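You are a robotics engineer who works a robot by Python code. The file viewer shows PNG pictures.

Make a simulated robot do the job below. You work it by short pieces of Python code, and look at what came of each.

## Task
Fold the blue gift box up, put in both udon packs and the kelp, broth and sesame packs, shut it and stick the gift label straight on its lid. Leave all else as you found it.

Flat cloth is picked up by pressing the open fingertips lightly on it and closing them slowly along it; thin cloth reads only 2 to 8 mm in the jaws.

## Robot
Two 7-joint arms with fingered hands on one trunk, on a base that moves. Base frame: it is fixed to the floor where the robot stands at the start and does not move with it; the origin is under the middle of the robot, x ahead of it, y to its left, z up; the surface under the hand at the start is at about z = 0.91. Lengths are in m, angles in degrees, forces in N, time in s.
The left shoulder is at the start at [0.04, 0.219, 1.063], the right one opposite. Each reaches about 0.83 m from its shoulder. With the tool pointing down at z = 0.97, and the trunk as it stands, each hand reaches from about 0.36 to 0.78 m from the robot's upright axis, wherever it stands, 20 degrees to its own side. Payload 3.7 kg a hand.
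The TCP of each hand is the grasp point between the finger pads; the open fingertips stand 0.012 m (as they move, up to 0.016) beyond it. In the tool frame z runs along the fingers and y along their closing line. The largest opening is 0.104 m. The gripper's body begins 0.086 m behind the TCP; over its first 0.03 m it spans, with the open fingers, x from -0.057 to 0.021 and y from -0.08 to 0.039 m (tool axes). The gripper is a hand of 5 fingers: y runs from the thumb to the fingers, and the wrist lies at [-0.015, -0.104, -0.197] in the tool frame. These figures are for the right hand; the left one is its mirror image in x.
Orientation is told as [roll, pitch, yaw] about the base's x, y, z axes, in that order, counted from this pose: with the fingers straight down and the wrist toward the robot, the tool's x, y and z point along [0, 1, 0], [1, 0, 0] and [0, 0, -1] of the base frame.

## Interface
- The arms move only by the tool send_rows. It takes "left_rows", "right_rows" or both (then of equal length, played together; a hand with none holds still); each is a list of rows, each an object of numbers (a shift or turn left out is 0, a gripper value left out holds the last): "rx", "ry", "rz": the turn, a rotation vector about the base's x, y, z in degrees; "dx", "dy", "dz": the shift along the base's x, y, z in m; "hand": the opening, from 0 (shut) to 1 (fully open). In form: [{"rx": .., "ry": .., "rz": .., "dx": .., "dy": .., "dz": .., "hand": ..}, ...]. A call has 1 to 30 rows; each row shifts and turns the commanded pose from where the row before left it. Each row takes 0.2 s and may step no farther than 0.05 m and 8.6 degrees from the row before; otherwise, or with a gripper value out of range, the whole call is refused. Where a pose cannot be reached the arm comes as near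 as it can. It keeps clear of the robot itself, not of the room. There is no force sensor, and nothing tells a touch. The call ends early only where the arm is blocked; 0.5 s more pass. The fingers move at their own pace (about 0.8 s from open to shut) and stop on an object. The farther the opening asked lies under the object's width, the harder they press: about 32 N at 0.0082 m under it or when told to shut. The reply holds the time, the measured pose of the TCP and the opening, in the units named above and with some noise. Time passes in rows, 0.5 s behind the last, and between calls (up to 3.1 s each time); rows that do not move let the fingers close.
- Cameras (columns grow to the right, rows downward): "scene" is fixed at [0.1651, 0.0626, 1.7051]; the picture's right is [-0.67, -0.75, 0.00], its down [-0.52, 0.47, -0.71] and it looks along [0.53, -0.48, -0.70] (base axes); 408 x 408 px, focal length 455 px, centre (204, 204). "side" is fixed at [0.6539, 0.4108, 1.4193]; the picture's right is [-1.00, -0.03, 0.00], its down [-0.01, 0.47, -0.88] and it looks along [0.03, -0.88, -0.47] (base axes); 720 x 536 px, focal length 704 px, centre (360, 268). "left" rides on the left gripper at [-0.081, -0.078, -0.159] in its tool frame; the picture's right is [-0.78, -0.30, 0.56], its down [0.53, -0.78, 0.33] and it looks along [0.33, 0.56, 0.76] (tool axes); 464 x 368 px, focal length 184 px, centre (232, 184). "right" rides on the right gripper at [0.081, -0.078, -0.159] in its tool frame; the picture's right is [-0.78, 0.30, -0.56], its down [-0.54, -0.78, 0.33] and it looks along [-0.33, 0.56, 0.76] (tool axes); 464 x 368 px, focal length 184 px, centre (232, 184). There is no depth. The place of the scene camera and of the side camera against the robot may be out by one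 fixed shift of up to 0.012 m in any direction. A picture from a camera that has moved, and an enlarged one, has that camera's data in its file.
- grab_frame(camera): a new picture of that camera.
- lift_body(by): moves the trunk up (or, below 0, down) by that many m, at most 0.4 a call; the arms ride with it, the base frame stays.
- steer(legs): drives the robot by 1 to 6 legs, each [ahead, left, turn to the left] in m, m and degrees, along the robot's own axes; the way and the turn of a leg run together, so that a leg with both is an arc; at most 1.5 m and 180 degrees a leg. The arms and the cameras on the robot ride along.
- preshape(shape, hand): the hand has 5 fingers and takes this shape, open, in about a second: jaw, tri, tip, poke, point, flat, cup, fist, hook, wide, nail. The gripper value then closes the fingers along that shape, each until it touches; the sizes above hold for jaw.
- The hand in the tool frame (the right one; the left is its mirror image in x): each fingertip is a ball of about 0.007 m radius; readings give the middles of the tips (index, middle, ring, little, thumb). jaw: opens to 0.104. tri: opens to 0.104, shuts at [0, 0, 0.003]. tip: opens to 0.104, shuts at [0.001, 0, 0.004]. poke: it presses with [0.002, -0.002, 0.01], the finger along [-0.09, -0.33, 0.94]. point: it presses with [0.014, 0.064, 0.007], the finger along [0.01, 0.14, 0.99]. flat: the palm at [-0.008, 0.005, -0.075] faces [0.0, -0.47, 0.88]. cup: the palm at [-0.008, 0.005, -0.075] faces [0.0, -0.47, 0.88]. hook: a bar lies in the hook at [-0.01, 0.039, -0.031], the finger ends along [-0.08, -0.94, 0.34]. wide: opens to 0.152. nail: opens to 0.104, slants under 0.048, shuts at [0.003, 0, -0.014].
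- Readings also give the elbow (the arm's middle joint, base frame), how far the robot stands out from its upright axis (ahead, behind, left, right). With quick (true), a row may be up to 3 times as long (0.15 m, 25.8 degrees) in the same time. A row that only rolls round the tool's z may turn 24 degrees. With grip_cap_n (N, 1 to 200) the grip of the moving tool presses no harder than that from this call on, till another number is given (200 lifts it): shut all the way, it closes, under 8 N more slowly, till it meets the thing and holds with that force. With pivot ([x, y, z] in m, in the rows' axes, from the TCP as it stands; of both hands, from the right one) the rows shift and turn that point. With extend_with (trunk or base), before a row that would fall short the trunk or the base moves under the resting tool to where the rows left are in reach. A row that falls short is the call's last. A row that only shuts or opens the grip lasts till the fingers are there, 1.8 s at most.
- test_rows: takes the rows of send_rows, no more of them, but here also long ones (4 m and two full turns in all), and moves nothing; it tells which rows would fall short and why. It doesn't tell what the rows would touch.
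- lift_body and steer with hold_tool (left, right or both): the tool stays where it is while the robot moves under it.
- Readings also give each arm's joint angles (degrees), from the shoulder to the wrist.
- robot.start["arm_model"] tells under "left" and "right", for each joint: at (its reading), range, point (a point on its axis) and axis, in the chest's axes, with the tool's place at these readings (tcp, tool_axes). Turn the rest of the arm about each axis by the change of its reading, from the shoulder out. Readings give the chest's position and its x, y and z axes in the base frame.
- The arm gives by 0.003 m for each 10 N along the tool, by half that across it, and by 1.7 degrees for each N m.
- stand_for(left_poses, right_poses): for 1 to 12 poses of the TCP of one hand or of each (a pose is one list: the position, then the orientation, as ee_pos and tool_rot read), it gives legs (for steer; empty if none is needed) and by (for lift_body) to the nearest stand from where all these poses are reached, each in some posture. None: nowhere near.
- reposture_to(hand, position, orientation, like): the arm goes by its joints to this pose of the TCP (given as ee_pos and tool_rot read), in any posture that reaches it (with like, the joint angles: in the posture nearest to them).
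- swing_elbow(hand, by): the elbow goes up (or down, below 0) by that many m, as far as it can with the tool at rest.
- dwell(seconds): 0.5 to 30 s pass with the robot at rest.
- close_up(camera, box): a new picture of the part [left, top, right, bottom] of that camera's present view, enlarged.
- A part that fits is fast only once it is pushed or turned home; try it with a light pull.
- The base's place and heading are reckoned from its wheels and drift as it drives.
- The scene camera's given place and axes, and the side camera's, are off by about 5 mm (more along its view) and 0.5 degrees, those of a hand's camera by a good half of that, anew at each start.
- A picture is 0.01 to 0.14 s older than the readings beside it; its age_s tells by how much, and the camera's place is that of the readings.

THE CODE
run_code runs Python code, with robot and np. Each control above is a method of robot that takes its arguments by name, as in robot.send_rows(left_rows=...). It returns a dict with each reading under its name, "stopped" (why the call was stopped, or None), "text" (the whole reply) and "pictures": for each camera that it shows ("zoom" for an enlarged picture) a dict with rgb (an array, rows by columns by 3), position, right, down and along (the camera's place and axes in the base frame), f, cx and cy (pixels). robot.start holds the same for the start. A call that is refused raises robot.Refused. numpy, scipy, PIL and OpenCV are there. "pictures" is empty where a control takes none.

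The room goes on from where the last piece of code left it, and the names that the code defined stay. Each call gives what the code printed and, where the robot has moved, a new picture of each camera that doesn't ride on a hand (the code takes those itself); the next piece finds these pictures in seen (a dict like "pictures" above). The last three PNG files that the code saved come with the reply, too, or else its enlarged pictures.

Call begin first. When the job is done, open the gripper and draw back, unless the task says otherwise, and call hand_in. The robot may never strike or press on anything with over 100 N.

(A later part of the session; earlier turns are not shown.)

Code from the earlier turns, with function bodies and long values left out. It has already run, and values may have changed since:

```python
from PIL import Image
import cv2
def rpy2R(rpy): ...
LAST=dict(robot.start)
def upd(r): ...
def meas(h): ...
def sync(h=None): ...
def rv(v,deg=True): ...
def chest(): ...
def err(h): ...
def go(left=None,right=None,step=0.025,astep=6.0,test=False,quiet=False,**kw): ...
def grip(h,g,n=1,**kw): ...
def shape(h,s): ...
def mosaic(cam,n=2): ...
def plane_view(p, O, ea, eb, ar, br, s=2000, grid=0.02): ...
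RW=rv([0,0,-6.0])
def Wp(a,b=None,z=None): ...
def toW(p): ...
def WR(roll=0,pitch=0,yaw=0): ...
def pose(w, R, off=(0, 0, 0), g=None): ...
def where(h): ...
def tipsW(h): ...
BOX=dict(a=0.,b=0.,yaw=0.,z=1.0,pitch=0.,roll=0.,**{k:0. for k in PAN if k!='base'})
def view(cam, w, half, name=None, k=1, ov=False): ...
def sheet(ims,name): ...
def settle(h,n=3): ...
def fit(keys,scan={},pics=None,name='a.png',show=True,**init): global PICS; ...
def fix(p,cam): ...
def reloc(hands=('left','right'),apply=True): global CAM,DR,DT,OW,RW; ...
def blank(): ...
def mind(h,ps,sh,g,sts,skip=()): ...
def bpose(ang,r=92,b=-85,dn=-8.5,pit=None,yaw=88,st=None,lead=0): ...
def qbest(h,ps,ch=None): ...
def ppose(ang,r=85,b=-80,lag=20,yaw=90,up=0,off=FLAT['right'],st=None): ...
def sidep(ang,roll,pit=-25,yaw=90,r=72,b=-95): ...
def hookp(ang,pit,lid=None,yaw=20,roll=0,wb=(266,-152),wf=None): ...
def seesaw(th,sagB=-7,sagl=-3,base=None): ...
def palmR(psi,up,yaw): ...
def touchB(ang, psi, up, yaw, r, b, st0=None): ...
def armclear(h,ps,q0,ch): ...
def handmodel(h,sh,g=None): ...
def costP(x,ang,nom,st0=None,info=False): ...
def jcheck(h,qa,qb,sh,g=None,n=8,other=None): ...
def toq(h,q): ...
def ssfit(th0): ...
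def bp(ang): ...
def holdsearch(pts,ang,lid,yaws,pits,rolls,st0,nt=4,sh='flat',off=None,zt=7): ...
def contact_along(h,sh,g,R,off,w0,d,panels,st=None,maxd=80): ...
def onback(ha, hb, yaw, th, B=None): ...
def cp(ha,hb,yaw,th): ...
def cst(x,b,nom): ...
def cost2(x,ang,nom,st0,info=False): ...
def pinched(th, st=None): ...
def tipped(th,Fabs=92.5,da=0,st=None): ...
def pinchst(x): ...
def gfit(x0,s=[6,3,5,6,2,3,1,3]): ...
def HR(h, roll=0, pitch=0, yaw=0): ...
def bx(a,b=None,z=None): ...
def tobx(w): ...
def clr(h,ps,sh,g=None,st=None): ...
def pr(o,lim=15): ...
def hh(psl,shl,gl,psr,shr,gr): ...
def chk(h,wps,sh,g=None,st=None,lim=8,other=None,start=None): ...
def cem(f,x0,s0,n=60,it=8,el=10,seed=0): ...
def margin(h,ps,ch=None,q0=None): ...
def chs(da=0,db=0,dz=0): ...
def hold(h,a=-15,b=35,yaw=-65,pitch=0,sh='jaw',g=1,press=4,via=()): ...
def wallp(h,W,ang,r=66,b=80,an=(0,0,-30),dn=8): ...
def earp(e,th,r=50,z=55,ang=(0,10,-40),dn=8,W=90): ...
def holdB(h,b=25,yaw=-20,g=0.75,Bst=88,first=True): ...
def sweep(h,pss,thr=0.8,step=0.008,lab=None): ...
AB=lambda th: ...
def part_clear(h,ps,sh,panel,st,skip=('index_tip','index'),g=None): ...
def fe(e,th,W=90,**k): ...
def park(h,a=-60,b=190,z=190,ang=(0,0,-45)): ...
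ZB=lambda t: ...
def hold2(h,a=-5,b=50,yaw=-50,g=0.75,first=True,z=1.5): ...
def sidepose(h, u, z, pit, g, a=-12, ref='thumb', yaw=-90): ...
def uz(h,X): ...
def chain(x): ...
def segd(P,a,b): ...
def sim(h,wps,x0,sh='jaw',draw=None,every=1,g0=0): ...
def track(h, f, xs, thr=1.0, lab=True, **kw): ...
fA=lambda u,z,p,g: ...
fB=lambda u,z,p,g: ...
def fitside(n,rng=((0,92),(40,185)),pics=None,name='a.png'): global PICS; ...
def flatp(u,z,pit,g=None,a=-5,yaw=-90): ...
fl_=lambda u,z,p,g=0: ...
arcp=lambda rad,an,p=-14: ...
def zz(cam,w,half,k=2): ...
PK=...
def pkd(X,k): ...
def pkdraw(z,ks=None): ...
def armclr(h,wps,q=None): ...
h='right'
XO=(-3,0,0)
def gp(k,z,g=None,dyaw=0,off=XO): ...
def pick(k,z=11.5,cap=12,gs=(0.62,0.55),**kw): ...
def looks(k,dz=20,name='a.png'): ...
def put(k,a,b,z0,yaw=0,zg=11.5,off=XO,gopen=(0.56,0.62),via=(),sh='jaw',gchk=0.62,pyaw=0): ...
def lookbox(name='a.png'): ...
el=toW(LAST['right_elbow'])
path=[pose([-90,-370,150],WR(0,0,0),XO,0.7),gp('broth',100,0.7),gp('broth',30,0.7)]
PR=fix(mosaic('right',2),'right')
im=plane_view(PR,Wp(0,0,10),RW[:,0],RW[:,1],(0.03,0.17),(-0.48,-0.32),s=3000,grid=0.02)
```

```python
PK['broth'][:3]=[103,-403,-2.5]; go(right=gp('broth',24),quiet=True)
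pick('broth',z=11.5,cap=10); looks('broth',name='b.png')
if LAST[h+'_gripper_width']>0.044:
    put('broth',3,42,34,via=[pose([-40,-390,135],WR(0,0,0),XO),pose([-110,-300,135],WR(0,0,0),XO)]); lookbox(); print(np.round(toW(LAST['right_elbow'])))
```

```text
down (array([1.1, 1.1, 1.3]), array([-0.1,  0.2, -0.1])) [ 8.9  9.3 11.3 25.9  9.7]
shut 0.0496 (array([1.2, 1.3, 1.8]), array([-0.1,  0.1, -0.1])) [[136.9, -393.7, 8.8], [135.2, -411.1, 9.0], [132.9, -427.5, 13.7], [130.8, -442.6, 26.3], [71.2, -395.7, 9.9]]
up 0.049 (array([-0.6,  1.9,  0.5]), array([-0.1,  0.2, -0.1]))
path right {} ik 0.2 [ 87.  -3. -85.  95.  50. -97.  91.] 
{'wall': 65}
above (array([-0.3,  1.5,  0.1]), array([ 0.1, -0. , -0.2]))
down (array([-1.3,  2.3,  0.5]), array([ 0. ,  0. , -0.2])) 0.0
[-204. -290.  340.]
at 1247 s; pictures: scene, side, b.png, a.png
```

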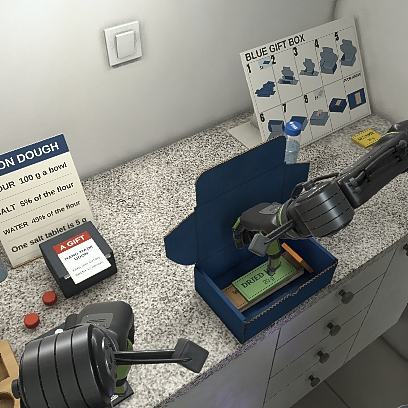

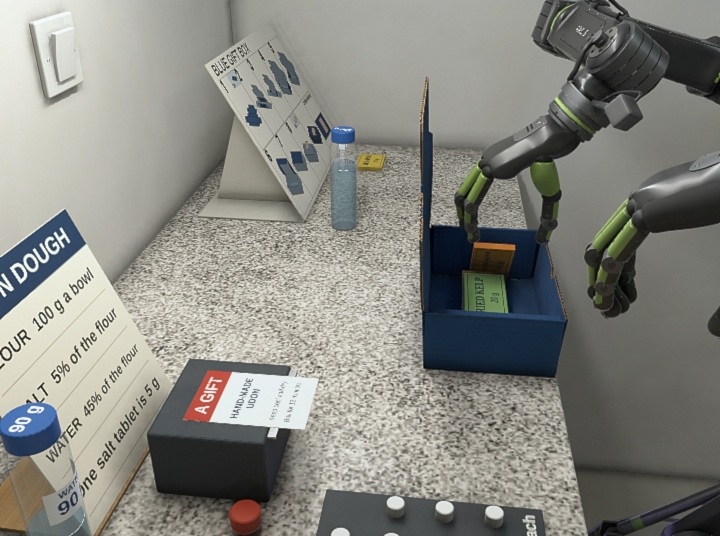

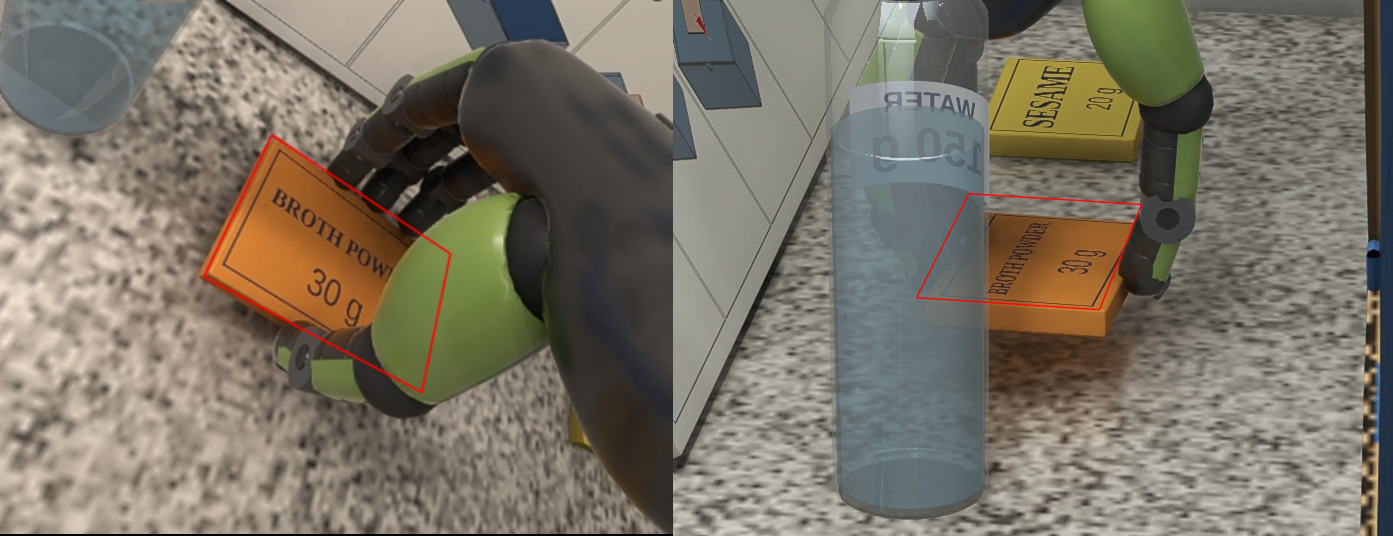

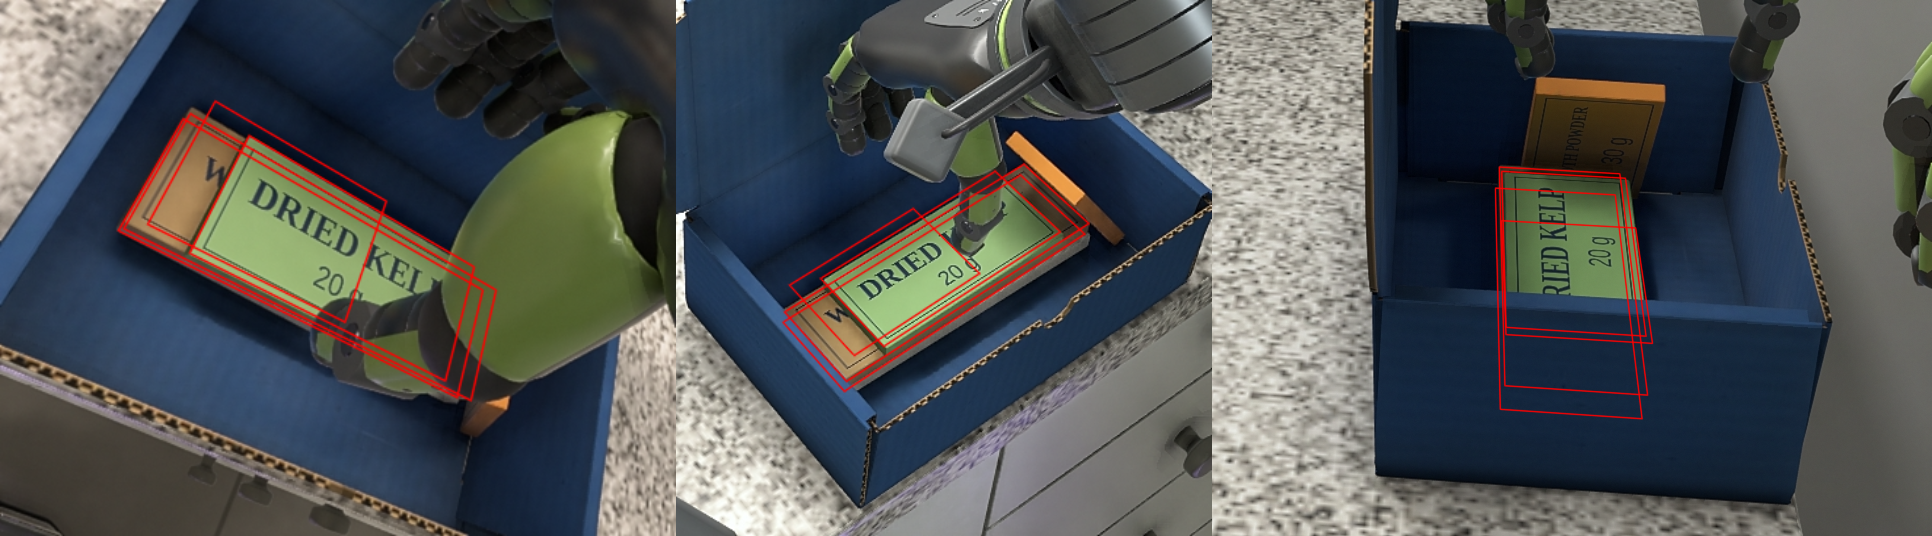

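```python
go(right=pose(bx(-45,-120,190),WR(0,0,25),XO),quiet=True); settle(h,5)
fit(['a','b','yaw','F','B','lid','L','R'],show=False)
c=bx(-8,-90,45); Z1=view('right',c,85,k=2); Z2=view('scene',c,85,k=2); Z3=view('side',c,90); Z4=view('left',c,90,k=2)
sheet([Z1['im'],Z2['im']],'a.png'); sheet([Z3['im'],Z4['im']],'b.png')
```

```text
BOX {'a': -104.2, 'b': -23.5, 'yaw': 0.7, 'F': 88.9, 'B': 86.1, 'FL': 94.1, 'FR': 97.3, 'BL': 94.2, 'BR': 91.5, 'lid': 1.4, 'WL': 2.6, 'WR': 1.8, 'L': 88.0, 'SL': 88.8, 'IL': 89.3, 'R': 90.0, 'SR': 89.8, 'IR': 89.9}
at 1252 s; pictures: scene, side, a.png, b.png
```

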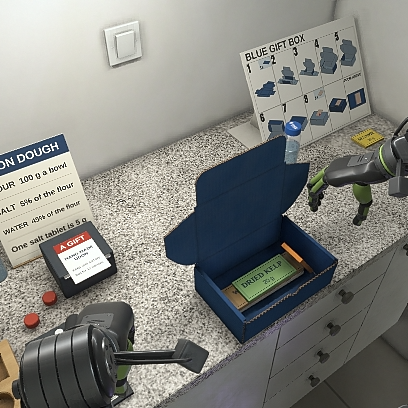

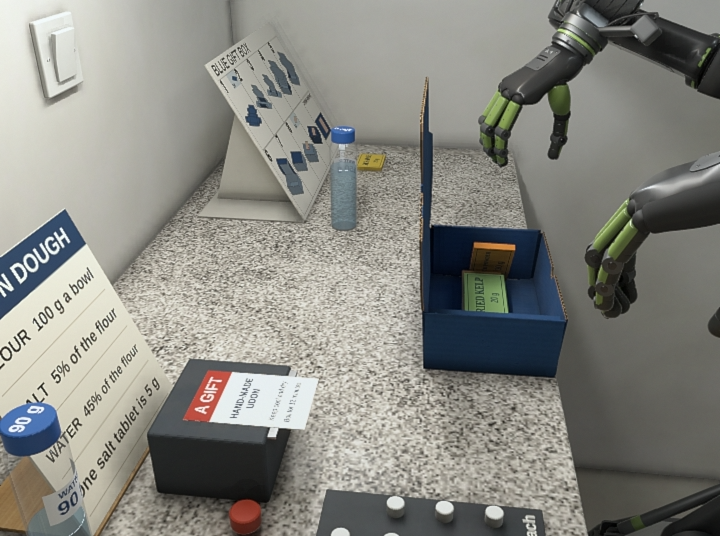

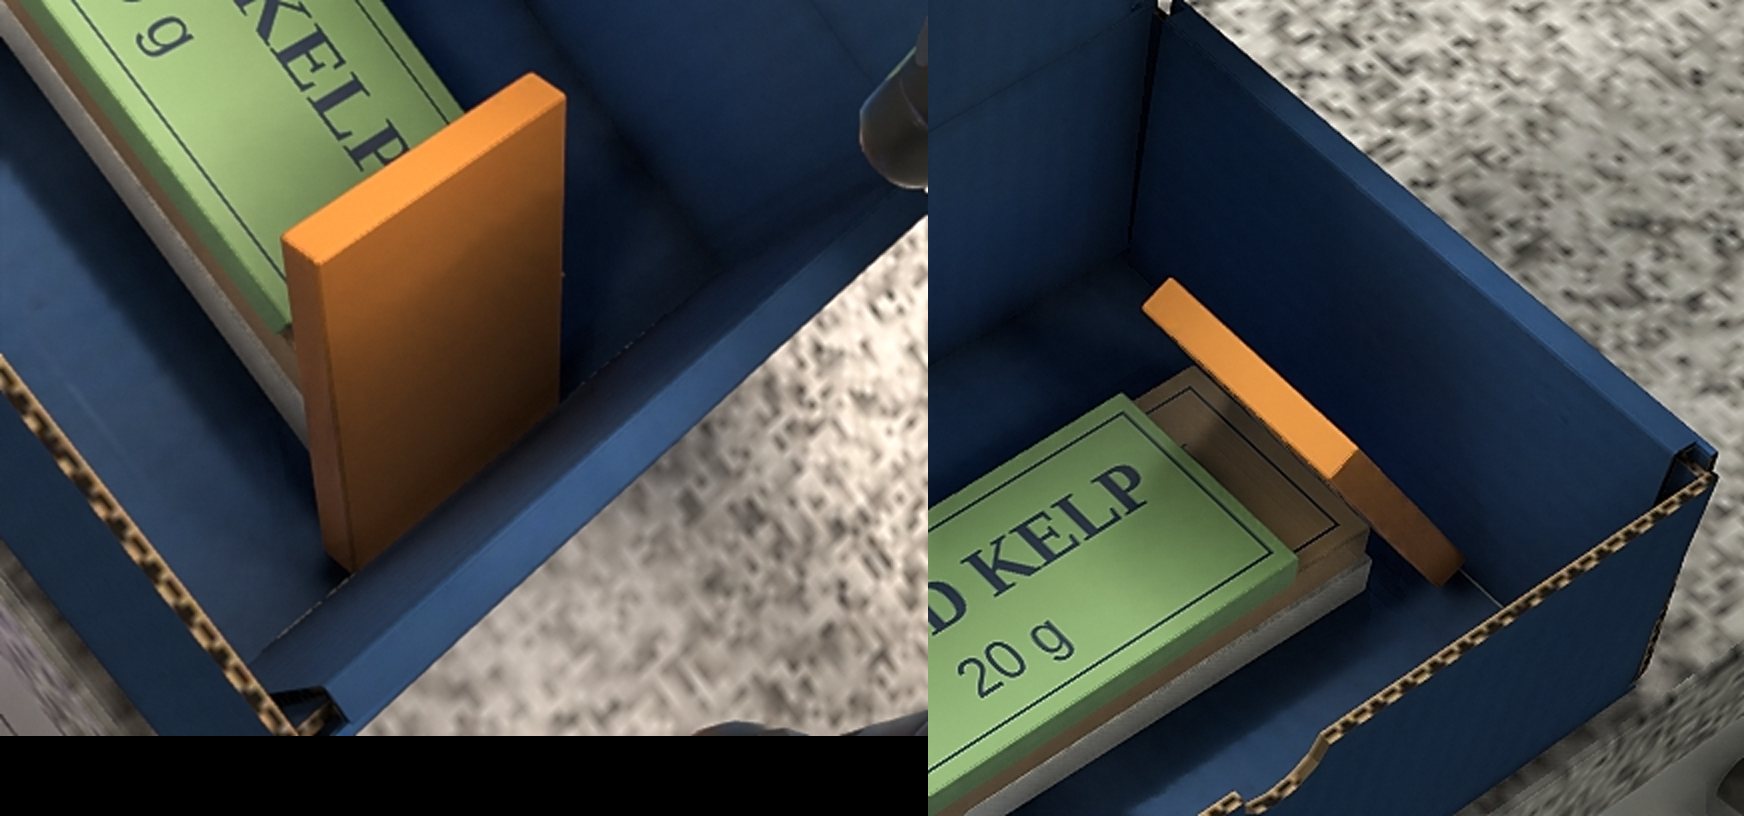

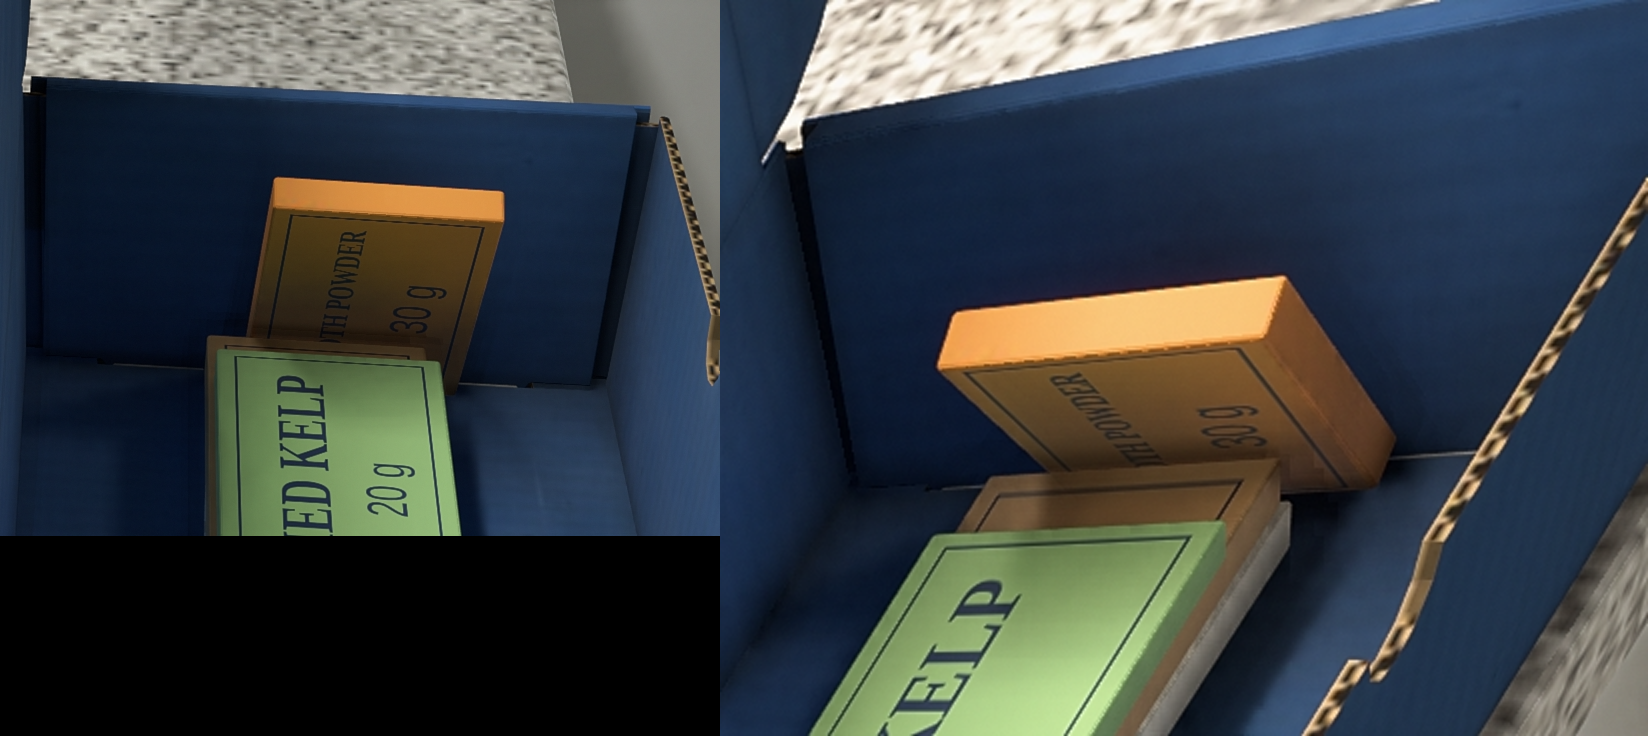

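```python
def tr3(*obs):
    A=[];B=[]
    for p,u,v in obs:
        d=p['along']+p['right']*(u-p['cx'])/p['f']+p['down']*(v-p['cy'])/p['f']; d/=np.linalg.norm(d); M=np.eye(3)-np.outer(d,d); A.append(M); B.append(M@p['position'])
    A=np.vstack(A);B=np.concatenate(B); x=np.linalg.lstsq(A,B,rcond=None)[0]; return toW(x),np.abs(A@x-B).max()*1000
C={}
for n,a,b,c in(('tpF',(285,236),(1326,478),(1268,335)),('tpB',(530,73),(1142,306),(938,365)),('toF',(320,263),(1356,450),(1285,277)),('toB',(565,96),(1170,279),(955,313)),('bpF',(328,555),(1437,585),(1378,483)),('boF',(352,572),(1464,565),(1395,440))):
    w,e=tr3((Z1,a[0]/2,a[1]/2),(Z2,(b[0]-928)/2,b[1]/2),(Z4,(c[0]-720)/2,c[1]/2)); C[n]=tobx(w); print(n,np.round(C[n],1),round(e,1))
# kelp's right front top corner, wholemeal's
print(np.round(tobx(tr3((Z2,(1297-928)/2,557/2),(Z4,(1224-720)/2,521/2))[0]),1),np.round(tobx(tr3((Z2,(1368-928)/2,525/2),(Z4,(1279-720)/2,461/2))[0]),1))
```

```text
tpF [-36.  -54.7  78.3] 1.8
tpB [ 17.6 -54.5  79.6] 0.9
toF [-35.9 -61.4  82.6] 1.5
toB [ 17.6 -61.4  83.6] 1.1
bpF [ -34.9 -103.9    3.5] 1.4
boF [ -35.6 -109.     8.1] 1.5
[-28.3 -61.3  37.5] [-26.3 -85.8  27.2]
at 1252 s; pictures: none, as the robot has not moved
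```

```python
PK['broth'][5]=-500; PK['kelp'][5]=26; PK['whole'][5]=15.5; PK['udon'][5]=3
TO=(1,0,3.5)
def tpp(a,b,z,lean,g=None,yaw=0): return pose(bx(a,b,z),WR(0,0,BOX['yaw'])@WR(0,0,0).T@RW@rv([-lean,0,0])@rpy2R([0,0,yaw]),TO,g)
for b,z,lean in((-64.5,71,30),(-64.5,71,20),(-64.5,71,10),(0,130,0),(30,108,-30),(-16,42,-30),(-16,42,-38)):
    ps=tpp(-9,b,z,lean); m=margin(h,ps); print(b,z,lean,'wrist',np.round(tobx(toW(ps[0]+ps[1]@np.array([-0.015,-0.104,-0.197])))),pr(clr(h,ps,'tip',0.7),20),round(m[0]),np.round(m[1]))
```

```text
-64.5 71 30 wrist [-113.   22.  253.] {'F': (16, 'thumb')} 6 [ 101.   -2. -100.   99.   64. -109.   85.]
-64.5 71 20 wrist [-113.  -11.  265.] {'F': (16, 'thumb')} 12 [ 101.    5.  -98.  105.   64. -103.   89.]
-64.5 71 10 wrist [-113.  -45.  271.] {'F': (16, 'thumb')} 19 [100.  11. -96. 110.  63. -96.  94.]
0 130 0 wrist [-113.  -16.  330.] {} 25 [107.   6. -91. 104.  70. -90.  97.]
30 108 -30 wrist [-113.  -84.  274.] {} 28 [ 73.  15. -69. 116.  42. -86.  99.]
-16 42 -30 wrist [-113. -130.  208.] {'F': (14, 'thumb'), 'BR': (16, 'palm'), 'R': (12, 'palm'), 'SR': (7, 'palm'), 'IR': (7, 'palm'), 'packs': (0, 'index_tip')} 23 [ 76.  27. -84. 121.  39. -71. 106.]
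-16 42 -38 wrist [-113. -152.  190.] {'F': (14, 'thumb'), 'FR': (7, 'palm'), 'BR': (4, 'palm'), 'R': (1, 'palm'), 'SR': (-5, 'palm'), 'IR': (-5, 'palm'), 'packs': (0, 'index_tip')} 22 [ 71.  31. -82. 122.  35. -64. 108.]
at 1252 s; pictures: none, as the robot has not moved
```

```python
import inspect
import os
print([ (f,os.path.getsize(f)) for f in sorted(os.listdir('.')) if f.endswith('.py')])
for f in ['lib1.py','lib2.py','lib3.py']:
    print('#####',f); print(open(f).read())
lookbox()
```

```text
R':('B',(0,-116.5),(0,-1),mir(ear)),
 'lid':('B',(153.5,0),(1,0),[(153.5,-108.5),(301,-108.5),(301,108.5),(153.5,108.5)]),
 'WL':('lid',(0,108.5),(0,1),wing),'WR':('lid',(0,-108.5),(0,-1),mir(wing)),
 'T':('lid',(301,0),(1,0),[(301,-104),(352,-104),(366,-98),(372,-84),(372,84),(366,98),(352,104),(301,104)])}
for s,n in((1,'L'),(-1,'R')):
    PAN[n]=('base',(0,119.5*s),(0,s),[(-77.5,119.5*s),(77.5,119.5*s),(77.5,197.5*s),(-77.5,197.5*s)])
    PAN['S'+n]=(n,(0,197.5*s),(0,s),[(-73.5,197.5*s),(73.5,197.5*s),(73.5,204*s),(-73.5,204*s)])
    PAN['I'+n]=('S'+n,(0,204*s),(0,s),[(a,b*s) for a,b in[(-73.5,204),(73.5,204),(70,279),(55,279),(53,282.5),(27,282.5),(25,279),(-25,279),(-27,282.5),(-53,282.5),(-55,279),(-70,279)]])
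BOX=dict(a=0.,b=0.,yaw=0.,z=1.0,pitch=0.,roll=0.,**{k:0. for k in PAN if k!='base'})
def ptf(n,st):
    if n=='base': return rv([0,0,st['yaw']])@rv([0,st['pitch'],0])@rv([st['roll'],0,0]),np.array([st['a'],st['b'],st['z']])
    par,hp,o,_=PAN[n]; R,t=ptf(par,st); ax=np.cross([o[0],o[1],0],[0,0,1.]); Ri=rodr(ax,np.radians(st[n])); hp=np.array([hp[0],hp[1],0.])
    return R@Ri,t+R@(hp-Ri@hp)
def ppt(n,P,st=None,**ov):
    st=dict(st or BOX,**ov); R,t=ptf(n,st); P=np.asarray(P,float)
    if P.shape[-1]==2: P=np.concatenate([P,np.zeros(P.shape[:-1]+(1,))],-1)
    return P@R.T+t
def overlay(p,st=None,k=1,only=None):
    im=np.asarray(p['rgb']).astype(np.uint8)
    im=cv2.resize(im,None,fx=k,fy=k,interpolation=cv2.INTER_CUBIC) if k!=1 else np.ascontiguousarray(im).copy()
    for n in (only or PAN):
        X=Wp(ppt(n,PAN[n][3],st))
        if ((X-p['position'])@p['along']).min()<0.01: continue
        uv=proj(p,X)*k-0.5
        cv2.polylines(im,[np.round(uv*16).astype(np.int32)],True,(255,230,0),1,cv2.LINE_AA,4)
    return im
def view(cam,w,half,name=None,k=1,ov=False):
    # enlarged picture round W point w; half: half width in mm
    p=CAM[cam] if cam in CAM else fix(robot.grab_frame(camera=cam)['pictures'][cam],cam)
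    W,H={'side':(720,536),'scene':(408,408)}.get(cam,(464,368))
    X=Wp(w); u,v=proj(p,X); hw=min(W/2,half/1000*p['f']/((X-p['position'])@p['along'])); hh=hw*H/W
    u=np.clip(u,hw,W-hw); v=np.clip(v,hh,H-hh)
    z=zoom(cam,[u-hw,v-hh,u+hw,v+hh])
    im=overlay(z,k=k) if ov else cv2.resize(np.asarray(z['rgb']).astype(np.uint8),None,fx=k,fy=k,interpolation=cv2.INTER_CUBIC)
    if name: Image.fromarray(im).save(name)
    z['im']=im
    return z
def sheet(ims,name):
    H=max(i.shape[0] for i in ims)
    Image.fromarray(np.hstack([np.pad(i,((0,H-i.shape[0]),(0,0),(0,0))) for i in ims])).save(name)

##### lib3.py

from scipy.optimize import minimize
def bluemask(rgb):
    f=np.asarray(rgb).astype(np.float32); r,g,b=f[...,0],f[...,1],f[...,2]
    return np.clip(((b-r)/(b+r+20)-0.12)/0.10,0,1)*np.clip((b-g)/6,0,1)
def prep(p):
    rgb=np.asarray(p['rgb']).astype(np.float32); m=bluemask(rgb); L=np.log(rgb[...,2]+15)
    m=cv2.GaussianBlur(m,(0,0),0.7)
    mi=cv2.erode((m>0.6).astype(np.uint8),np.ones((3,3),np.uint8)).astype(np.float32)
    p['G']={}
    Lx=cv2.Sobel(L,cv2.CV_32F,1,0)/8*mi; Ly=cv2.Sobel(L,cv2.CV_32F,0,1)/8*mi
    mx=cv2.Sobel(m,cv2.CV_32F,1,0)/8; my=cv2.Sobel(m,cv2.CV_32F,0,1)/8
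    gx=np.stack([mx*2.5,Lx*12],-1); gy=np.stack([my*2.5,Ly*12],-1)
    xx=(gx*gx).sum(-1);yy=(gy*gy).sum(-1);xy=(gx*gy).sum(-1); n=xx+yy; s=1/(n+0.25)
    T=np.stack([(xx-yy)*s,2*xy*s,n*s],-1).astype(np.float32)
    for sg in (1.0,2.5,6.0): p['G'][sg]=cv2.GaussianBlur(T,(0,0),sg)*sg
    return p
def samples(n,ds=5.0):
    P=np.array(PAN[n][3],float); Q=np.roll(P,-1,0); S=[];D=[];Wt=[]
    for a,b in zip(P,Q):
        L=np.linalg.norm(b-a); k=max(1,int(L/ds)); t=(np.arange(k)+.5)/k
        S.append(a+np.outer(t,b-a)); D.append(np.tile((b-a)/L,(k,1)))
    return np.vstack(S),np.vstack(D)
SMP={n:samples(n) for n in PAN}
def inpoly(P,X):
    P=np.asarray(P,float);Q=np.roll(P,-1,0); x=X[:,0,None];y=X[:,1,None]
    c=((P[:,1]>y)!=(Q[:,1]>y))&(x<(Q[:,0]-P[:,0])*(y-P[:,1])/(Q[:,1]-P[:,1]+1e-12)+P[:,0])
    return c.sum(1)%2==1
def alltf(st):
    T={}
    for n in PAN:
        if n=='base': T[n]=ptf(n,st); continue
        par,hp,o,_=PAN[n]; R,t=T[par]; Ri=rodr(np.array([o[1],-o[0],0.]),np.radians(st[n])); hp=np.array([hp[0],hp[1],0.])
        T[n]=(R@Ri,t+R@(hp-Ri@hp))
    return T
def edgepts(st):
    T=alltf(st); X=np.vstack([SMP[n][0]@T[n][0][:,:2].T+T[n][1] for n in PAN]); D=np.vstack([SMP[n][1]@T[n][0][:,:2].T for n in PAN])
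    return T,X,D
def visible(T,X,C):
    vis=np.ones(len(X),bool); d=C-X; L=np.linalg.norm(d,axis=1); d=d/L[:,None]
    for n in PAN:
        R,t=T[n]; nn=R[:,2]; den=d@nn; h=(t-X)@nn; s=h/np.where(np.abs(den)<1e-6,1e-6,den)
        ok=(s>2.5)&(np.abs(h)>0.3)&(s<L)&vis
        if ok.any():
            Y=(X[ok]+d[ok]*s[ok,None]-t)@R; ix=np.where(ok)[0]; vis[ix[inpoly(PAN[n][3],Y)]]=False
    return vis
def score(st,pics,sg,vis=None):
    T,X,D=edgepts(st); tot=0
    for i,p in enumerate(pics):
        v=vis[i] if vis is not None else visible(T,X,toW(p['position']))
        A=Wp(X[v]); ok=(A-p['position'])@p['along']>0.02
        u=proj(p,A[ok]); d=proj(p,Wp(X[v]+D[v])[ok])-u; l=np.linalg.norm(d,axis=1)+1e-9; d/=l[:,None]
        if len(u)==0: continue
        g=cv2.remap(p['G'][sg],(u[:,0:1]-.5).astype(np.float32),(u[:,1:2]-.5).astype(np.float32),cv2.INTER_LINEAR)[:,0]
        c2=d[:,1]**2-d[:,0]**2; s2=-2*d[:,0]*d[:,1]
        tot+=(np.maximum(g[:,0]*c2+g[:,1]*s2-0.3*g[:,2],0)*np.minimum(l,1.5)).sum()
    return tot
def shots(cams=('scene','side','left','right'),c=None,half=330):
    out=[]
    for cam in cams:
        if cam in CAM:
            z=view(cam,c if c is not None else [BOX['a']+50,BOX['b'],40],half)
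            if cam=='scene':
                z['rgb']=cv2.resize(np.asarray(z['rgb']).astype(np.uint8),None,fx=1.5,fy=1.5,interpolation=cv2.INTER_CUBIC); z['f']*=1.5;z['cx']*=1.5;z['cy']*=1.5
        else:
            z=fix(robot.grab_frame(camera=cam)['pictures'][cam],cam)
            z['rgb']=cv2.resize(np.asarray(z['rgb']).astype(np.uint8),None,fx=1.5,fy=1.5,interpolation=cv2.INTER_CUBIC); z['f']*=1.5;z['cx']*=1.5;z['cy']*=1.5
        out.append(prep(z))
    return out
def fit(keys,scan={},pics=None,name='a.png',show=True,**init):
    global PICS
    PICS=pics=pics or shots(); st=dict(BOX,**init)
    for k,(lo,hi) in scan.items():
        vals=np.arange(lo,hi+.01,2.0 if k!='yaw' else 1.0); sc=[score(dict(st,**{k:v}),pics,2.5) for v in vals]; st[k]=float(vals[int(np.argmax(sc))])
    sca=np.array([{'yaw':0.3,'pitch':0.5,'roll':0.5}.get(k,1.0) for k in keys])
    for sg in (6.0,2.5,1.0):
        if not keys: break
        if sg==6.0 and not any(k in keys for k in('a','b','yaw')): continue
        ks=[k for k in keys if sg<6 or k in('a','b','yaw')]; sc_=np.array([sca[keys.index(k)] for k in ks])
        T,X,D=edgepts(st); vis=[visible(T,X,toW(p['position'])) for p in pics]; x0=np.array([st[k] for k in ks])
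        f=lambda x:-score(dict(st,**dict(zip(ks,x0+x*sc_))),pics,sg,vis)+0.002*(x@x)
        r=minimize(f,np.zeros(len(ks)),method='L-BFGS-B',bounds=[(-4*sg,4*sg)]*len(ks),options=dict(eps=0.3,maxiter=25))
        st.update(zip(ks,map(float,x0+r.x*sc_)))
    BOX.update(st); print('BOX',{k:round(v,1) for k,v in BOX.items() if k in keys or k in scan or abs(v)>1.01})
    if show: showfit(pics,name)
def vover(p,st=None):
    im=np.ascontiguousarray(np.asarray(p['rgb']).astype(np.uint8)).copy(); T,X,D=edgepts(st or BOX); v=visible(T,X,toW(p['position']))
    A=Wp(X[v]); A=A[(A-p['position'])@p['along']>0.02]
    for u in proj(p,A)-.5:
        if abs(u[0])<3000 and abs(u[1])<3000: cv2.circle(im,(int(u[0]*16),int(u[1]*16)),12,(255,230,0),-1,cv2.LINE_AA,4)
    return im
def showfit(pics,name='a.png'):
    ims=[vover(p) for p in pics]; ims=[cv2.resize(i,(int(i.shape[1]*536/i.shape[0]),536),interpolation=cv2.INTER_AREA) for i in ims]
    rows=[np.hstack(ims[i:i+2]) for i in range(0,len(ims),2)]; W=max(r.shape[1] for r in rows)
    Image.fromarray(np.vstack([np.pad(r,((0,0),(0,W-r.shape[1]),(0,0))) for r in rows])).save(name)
at 1252 s; pictures: a.png
```

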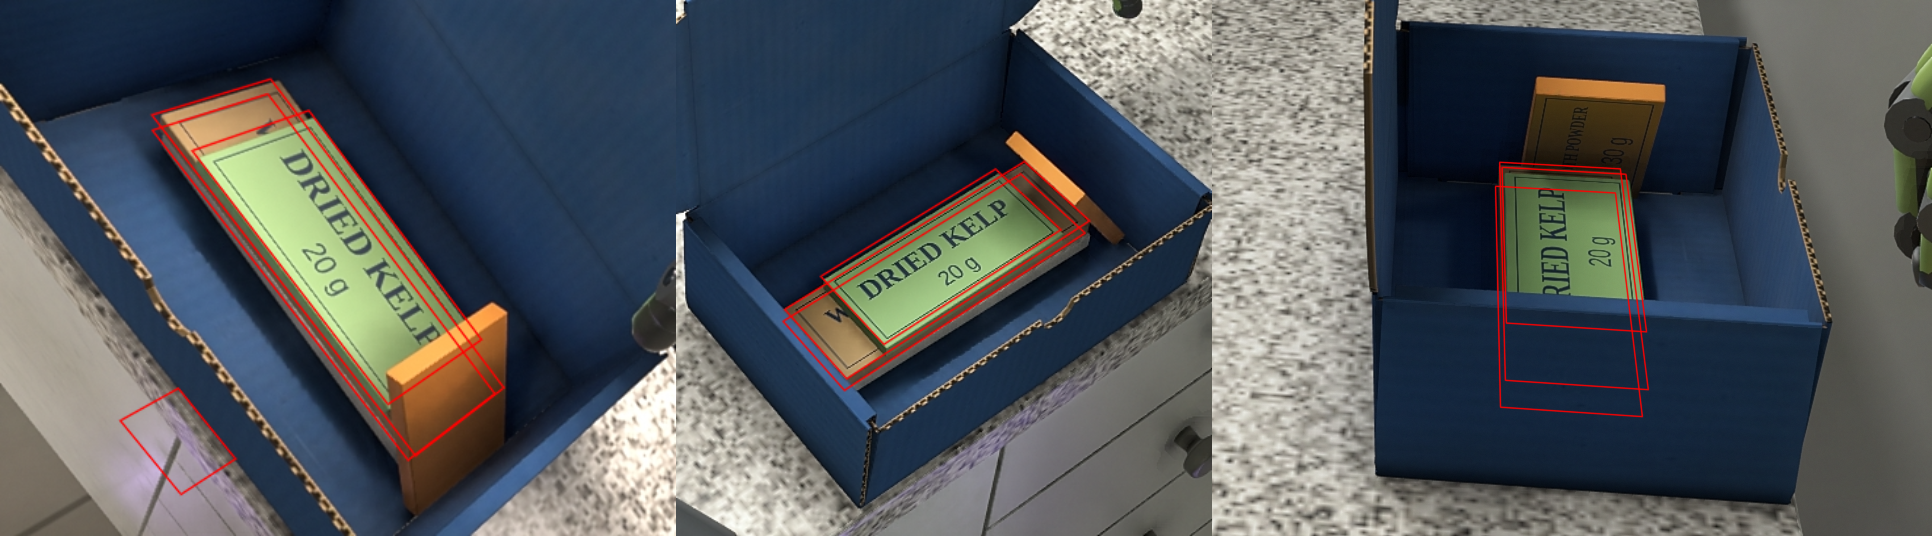

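```python
h='right'
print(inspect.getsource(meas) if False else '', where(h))
shape(h,'tip'); grip(h,0.72,2)
path=[tpp(-20,-95,170,15),tpp(-9,-70,125,15),tpp(-9,-66,100,15)]
chk(h,path,'tip',0.72,lim=20); print(armclr(h,path))
go(right=path,step=0.02,quiet=True); settle(h,3); go(right=path[-1],quiet=True); print(err(h),LAST[h+'_gripper_width'])
print(np.round(tobx(tipsW(h)),1))
c=bx(-9,-60,85); zs=[view('right',c,90),view('scene',c,100),view('side',c,100)]
sheet([cv2.resize(z['im'],None,fx=536/z['im'].shape[0],fy=536/z['im'].shape[0]) for z in zs],'a.png')
```

```text
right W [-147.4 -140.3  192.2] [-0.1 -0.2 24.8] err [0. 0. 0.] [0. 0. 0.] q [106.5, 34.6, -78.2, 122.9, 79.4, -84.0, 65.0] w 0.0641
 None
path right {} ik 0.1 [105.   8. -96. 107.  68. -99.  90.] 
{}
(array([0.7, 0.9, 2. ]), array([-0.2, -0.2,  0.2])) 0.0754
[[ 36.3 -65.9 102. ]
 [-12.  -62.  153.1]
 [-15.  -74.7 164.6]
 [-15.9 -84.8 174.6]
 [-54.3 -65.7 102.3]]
at 1259 s; pictures: scene, side, a.png
```

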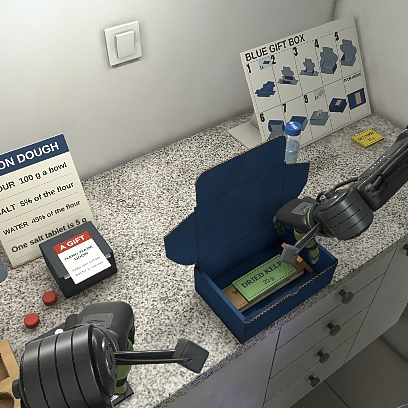

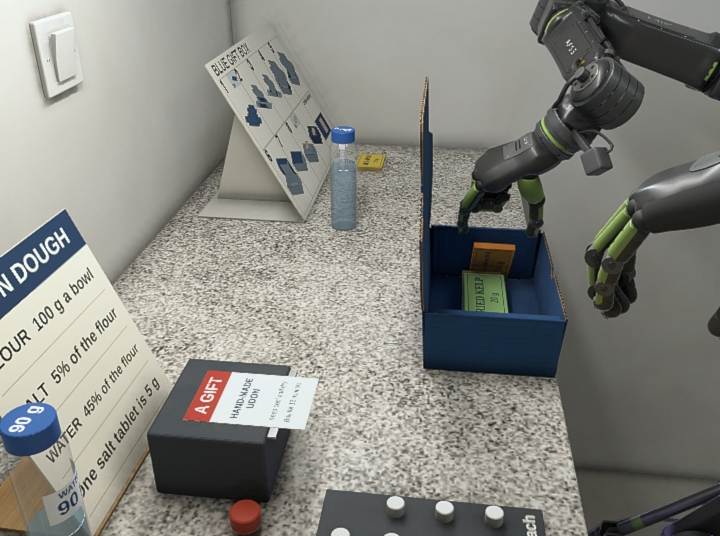

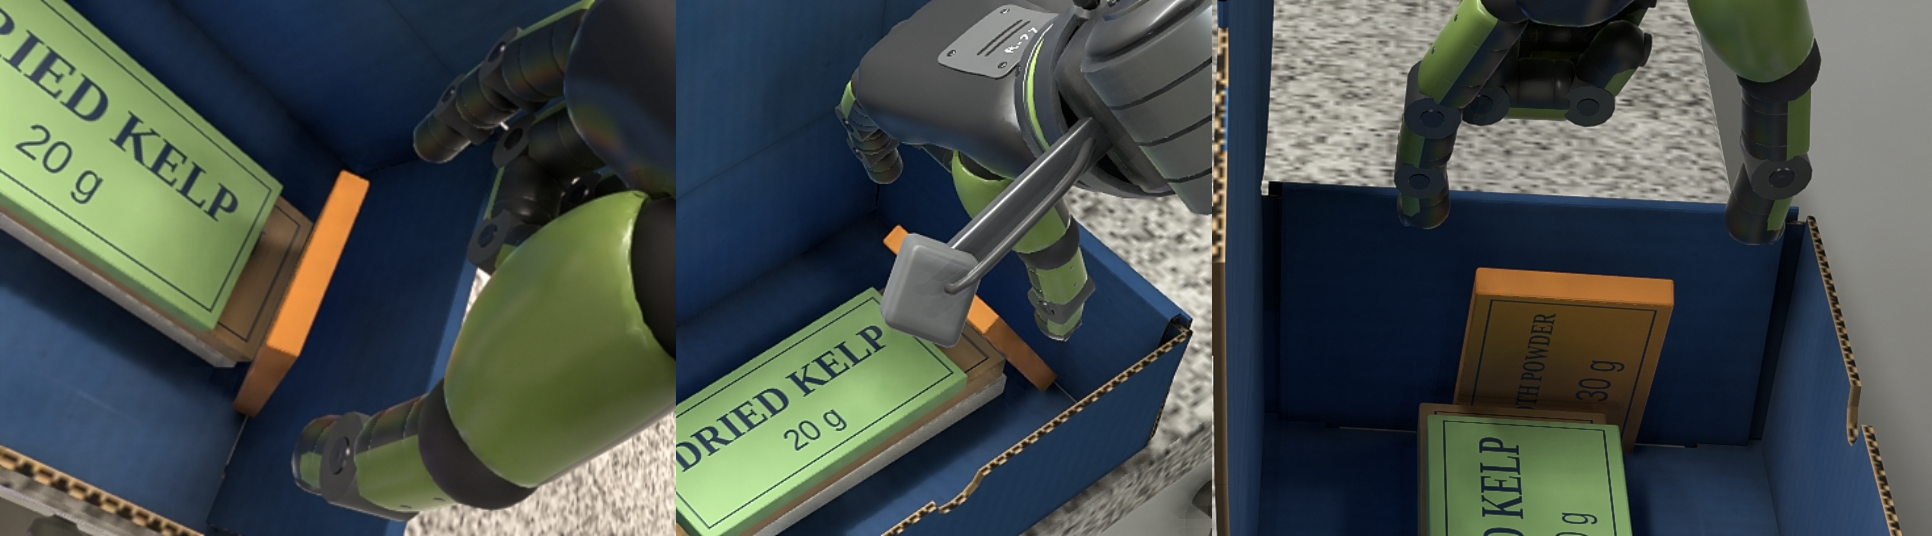

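```python
print([z['im'].shape for z in zs])
k0=zs[0]['im'].shape[0]/536; k2=zs[2]['im'].shape[0]/536
C=[]
for (u,v),(u2,v2) in [((345,171),(264,292)),((368,181),(266,268)),((298,355),(460,280)),((273,352),(461,305))]:
    w,e=tr3((zs[0],u*k0,v*k0),(zs[2],u2*k2,v2*k2)); C.append(tobx(w)); print(np.round(tobx(w),1),round(e,1))
print(np.mean(C,0))
for (u,v),(u2,v2),i in [((437,141),(211,203),0),((322,457),(543,218),4)]:
    w,e=tr3((zs[0],u*k0,v*k0),(zs[2],u2*k2,v2*k2)); print('tip',np.round(tobx(w),1),round(e,1),np.round(tobx(tipsW(h))[i],1))
```

```text
[(368, 464, 3), (408, 408, 3), (536, 720, 3)]
[ 18.4 -52.4  80.4] 0.6
[ 18.  -57.9  85.1] 0.5
[-35.4 -58.2  84.3] 0.7
[-36.  -55.4  78. ] 0.7
[ -8.76296079 -55.98963311  81.94988819]
tip [ 34.  -64.1 101. ] 0.2 [ 36.3 -65.9 102. ]
tip [-57.  -61.6 102.4] 0.1 [-54.3 -65.7 102.3]
at 1259 s; pictures: none, as the robot has not moved
```

```python
def lk(c,half=100,cams=('right','scene','side'),name='a.png'):
    global zs
    zs=[view(cam,c,half) for cam in cams]
    sheet([cv2.resize(z['im'],None,fx=536/z['im'].shape[0],fy=536/z['im'].shape[0]) for z in zs],name)
go(right=[tpp(-7,-66,85,15),tpp(-7,-66.8,69,15)],step=0.008,quiet=True); print(err(h),np.round(tobx(tipsW(h))[[0,4]],1))
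grip(h,0.62,2,grip_cap_n=8); print(LAST[h+'_gripper_width'],np.round(tobx(tipsW(h))[[0,4]],1))
lk(bx(-9,-60,75),80)
```

```text
(array([1.2, 2.2, 0.4]), array([-0.2, -0.2,  0.2])) [[ 38.7 -65.4  69.4]
 [-51.9 -65.1  69.7]]
0.065 [[ 32.7 -65.8  68.9]
 [-46.3 -65.   70.2]]
at 1261 s; pictures: scene, side, a.png
```

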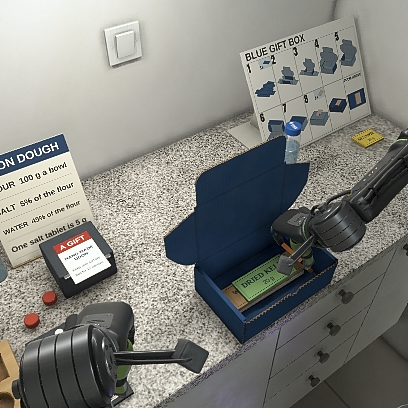

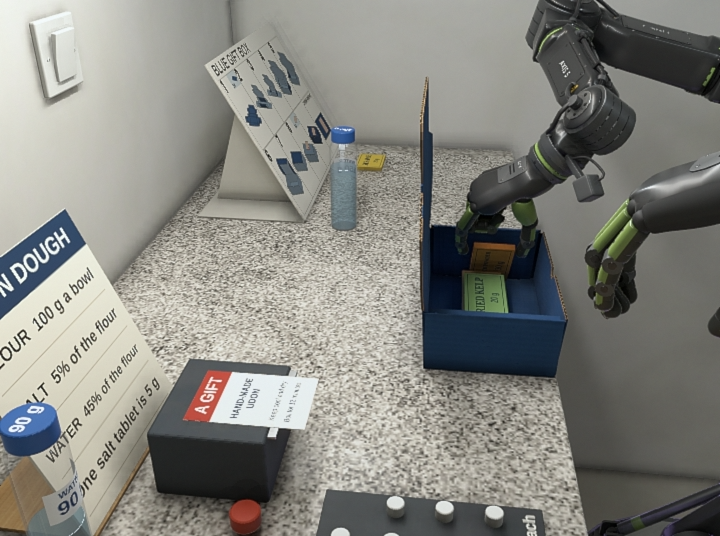

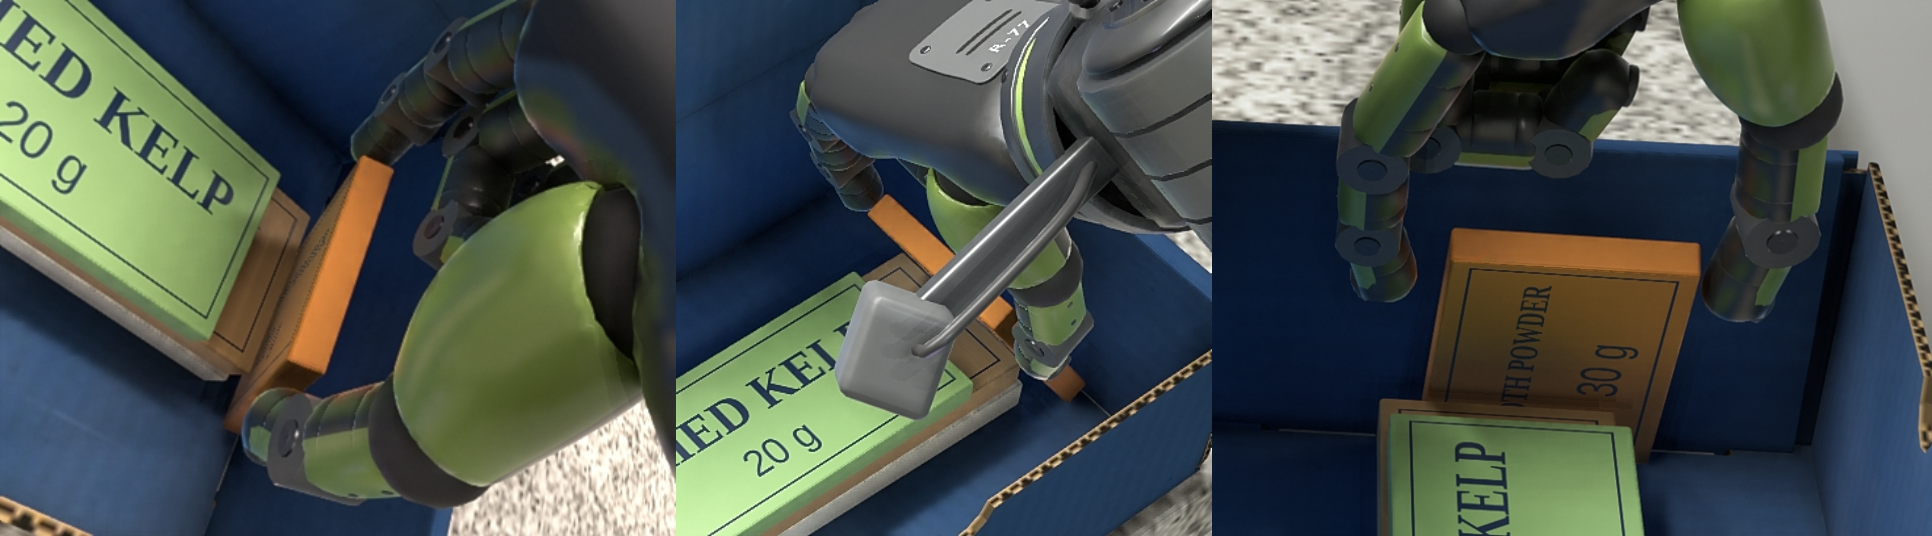

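```python
go(right=tpp(-10,-67.5,69,15),quiet=True)
grip(h,0.55,1,grip_cap_n=8); grip(h,0,3,grip_cap_n=8); print(LAST[h+'_gripper_width'],np.round(tobx(tipsW(h))[[0,4]],1),err(h))
lk(bx(-9,-60,75),80)
```

```text
0.0494 [[ 22.7 -66.4  68.8]
 [-41.4 -66.6  70.1]] (array([ 1.1,  1.4, -0.1]), array([-0.2, -0.2,  0.2]))
at 1264 s; pictures: scene, side, a.png
```

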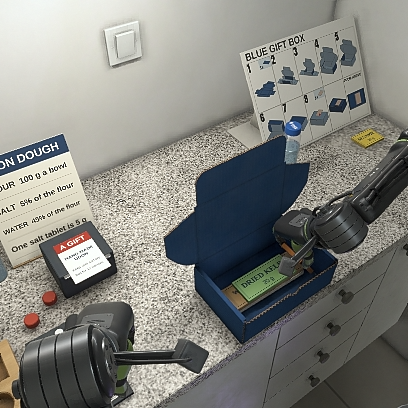

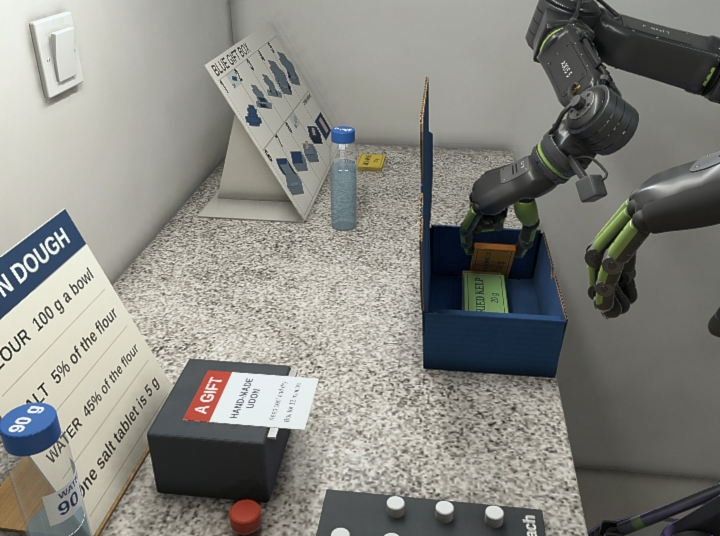

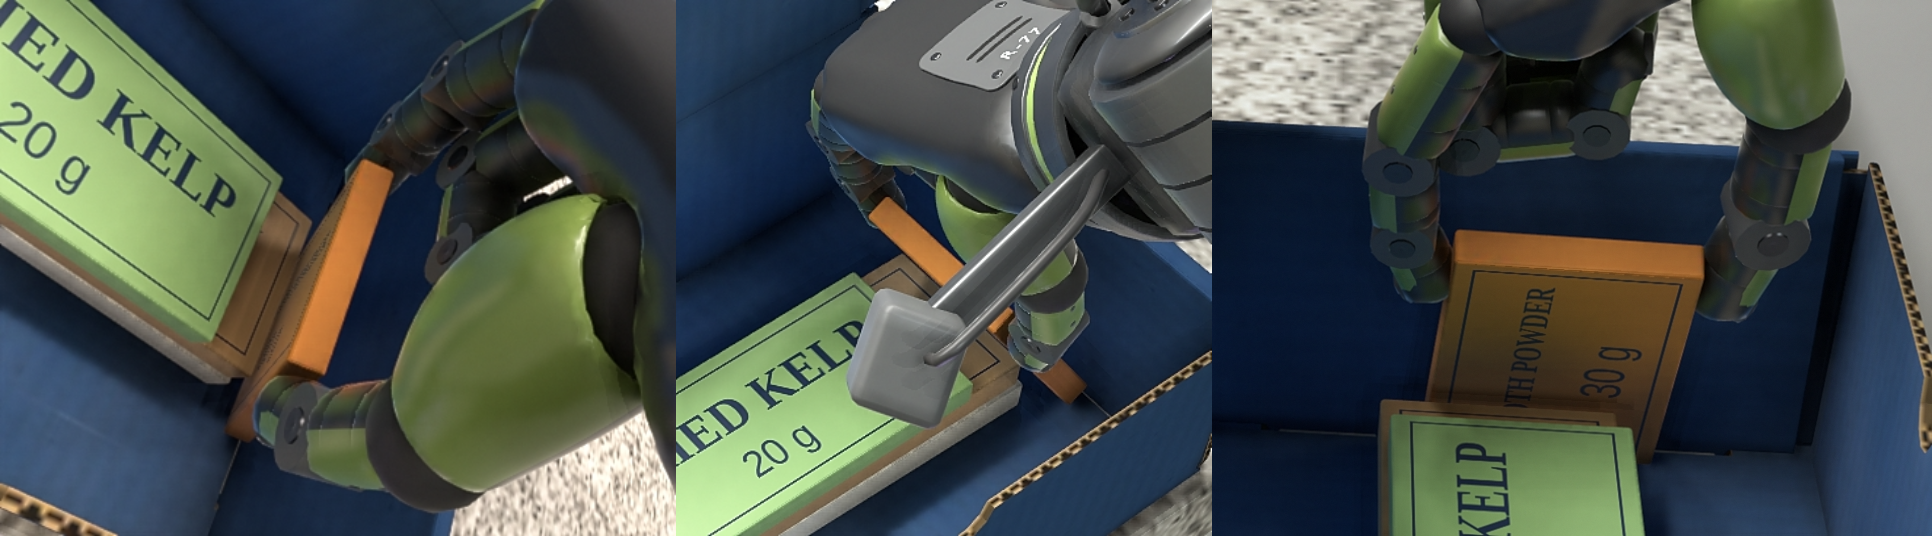

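```python
path=[tpp(-10,-58,90,15),tpp(-8,-45,112,10),tpp(-6,-35,128,5)]
chk(h,path,'tip',0.48,lim=20)
go(right=path,step=0.006,astep=2,quiet=True); print(LAST[h+'_gripper_width'],np.round(tobx(tipsW(h))[[0,4]],1),err(h))
lk(bx(-9,-45,85),100)
```

```text
path right {} ik 0.2 [108.  10. -93. 106.  70. -93.  93.] 
0.0494 [[ 27.6 -34.7 130. ]
 [-36.5 -35.1 131.3]] (array([1.9, 0.5, 2.1]), array([-0.3, -0.2,  0.2]))
at 1267 s; pictures: scene, side, a.png
```

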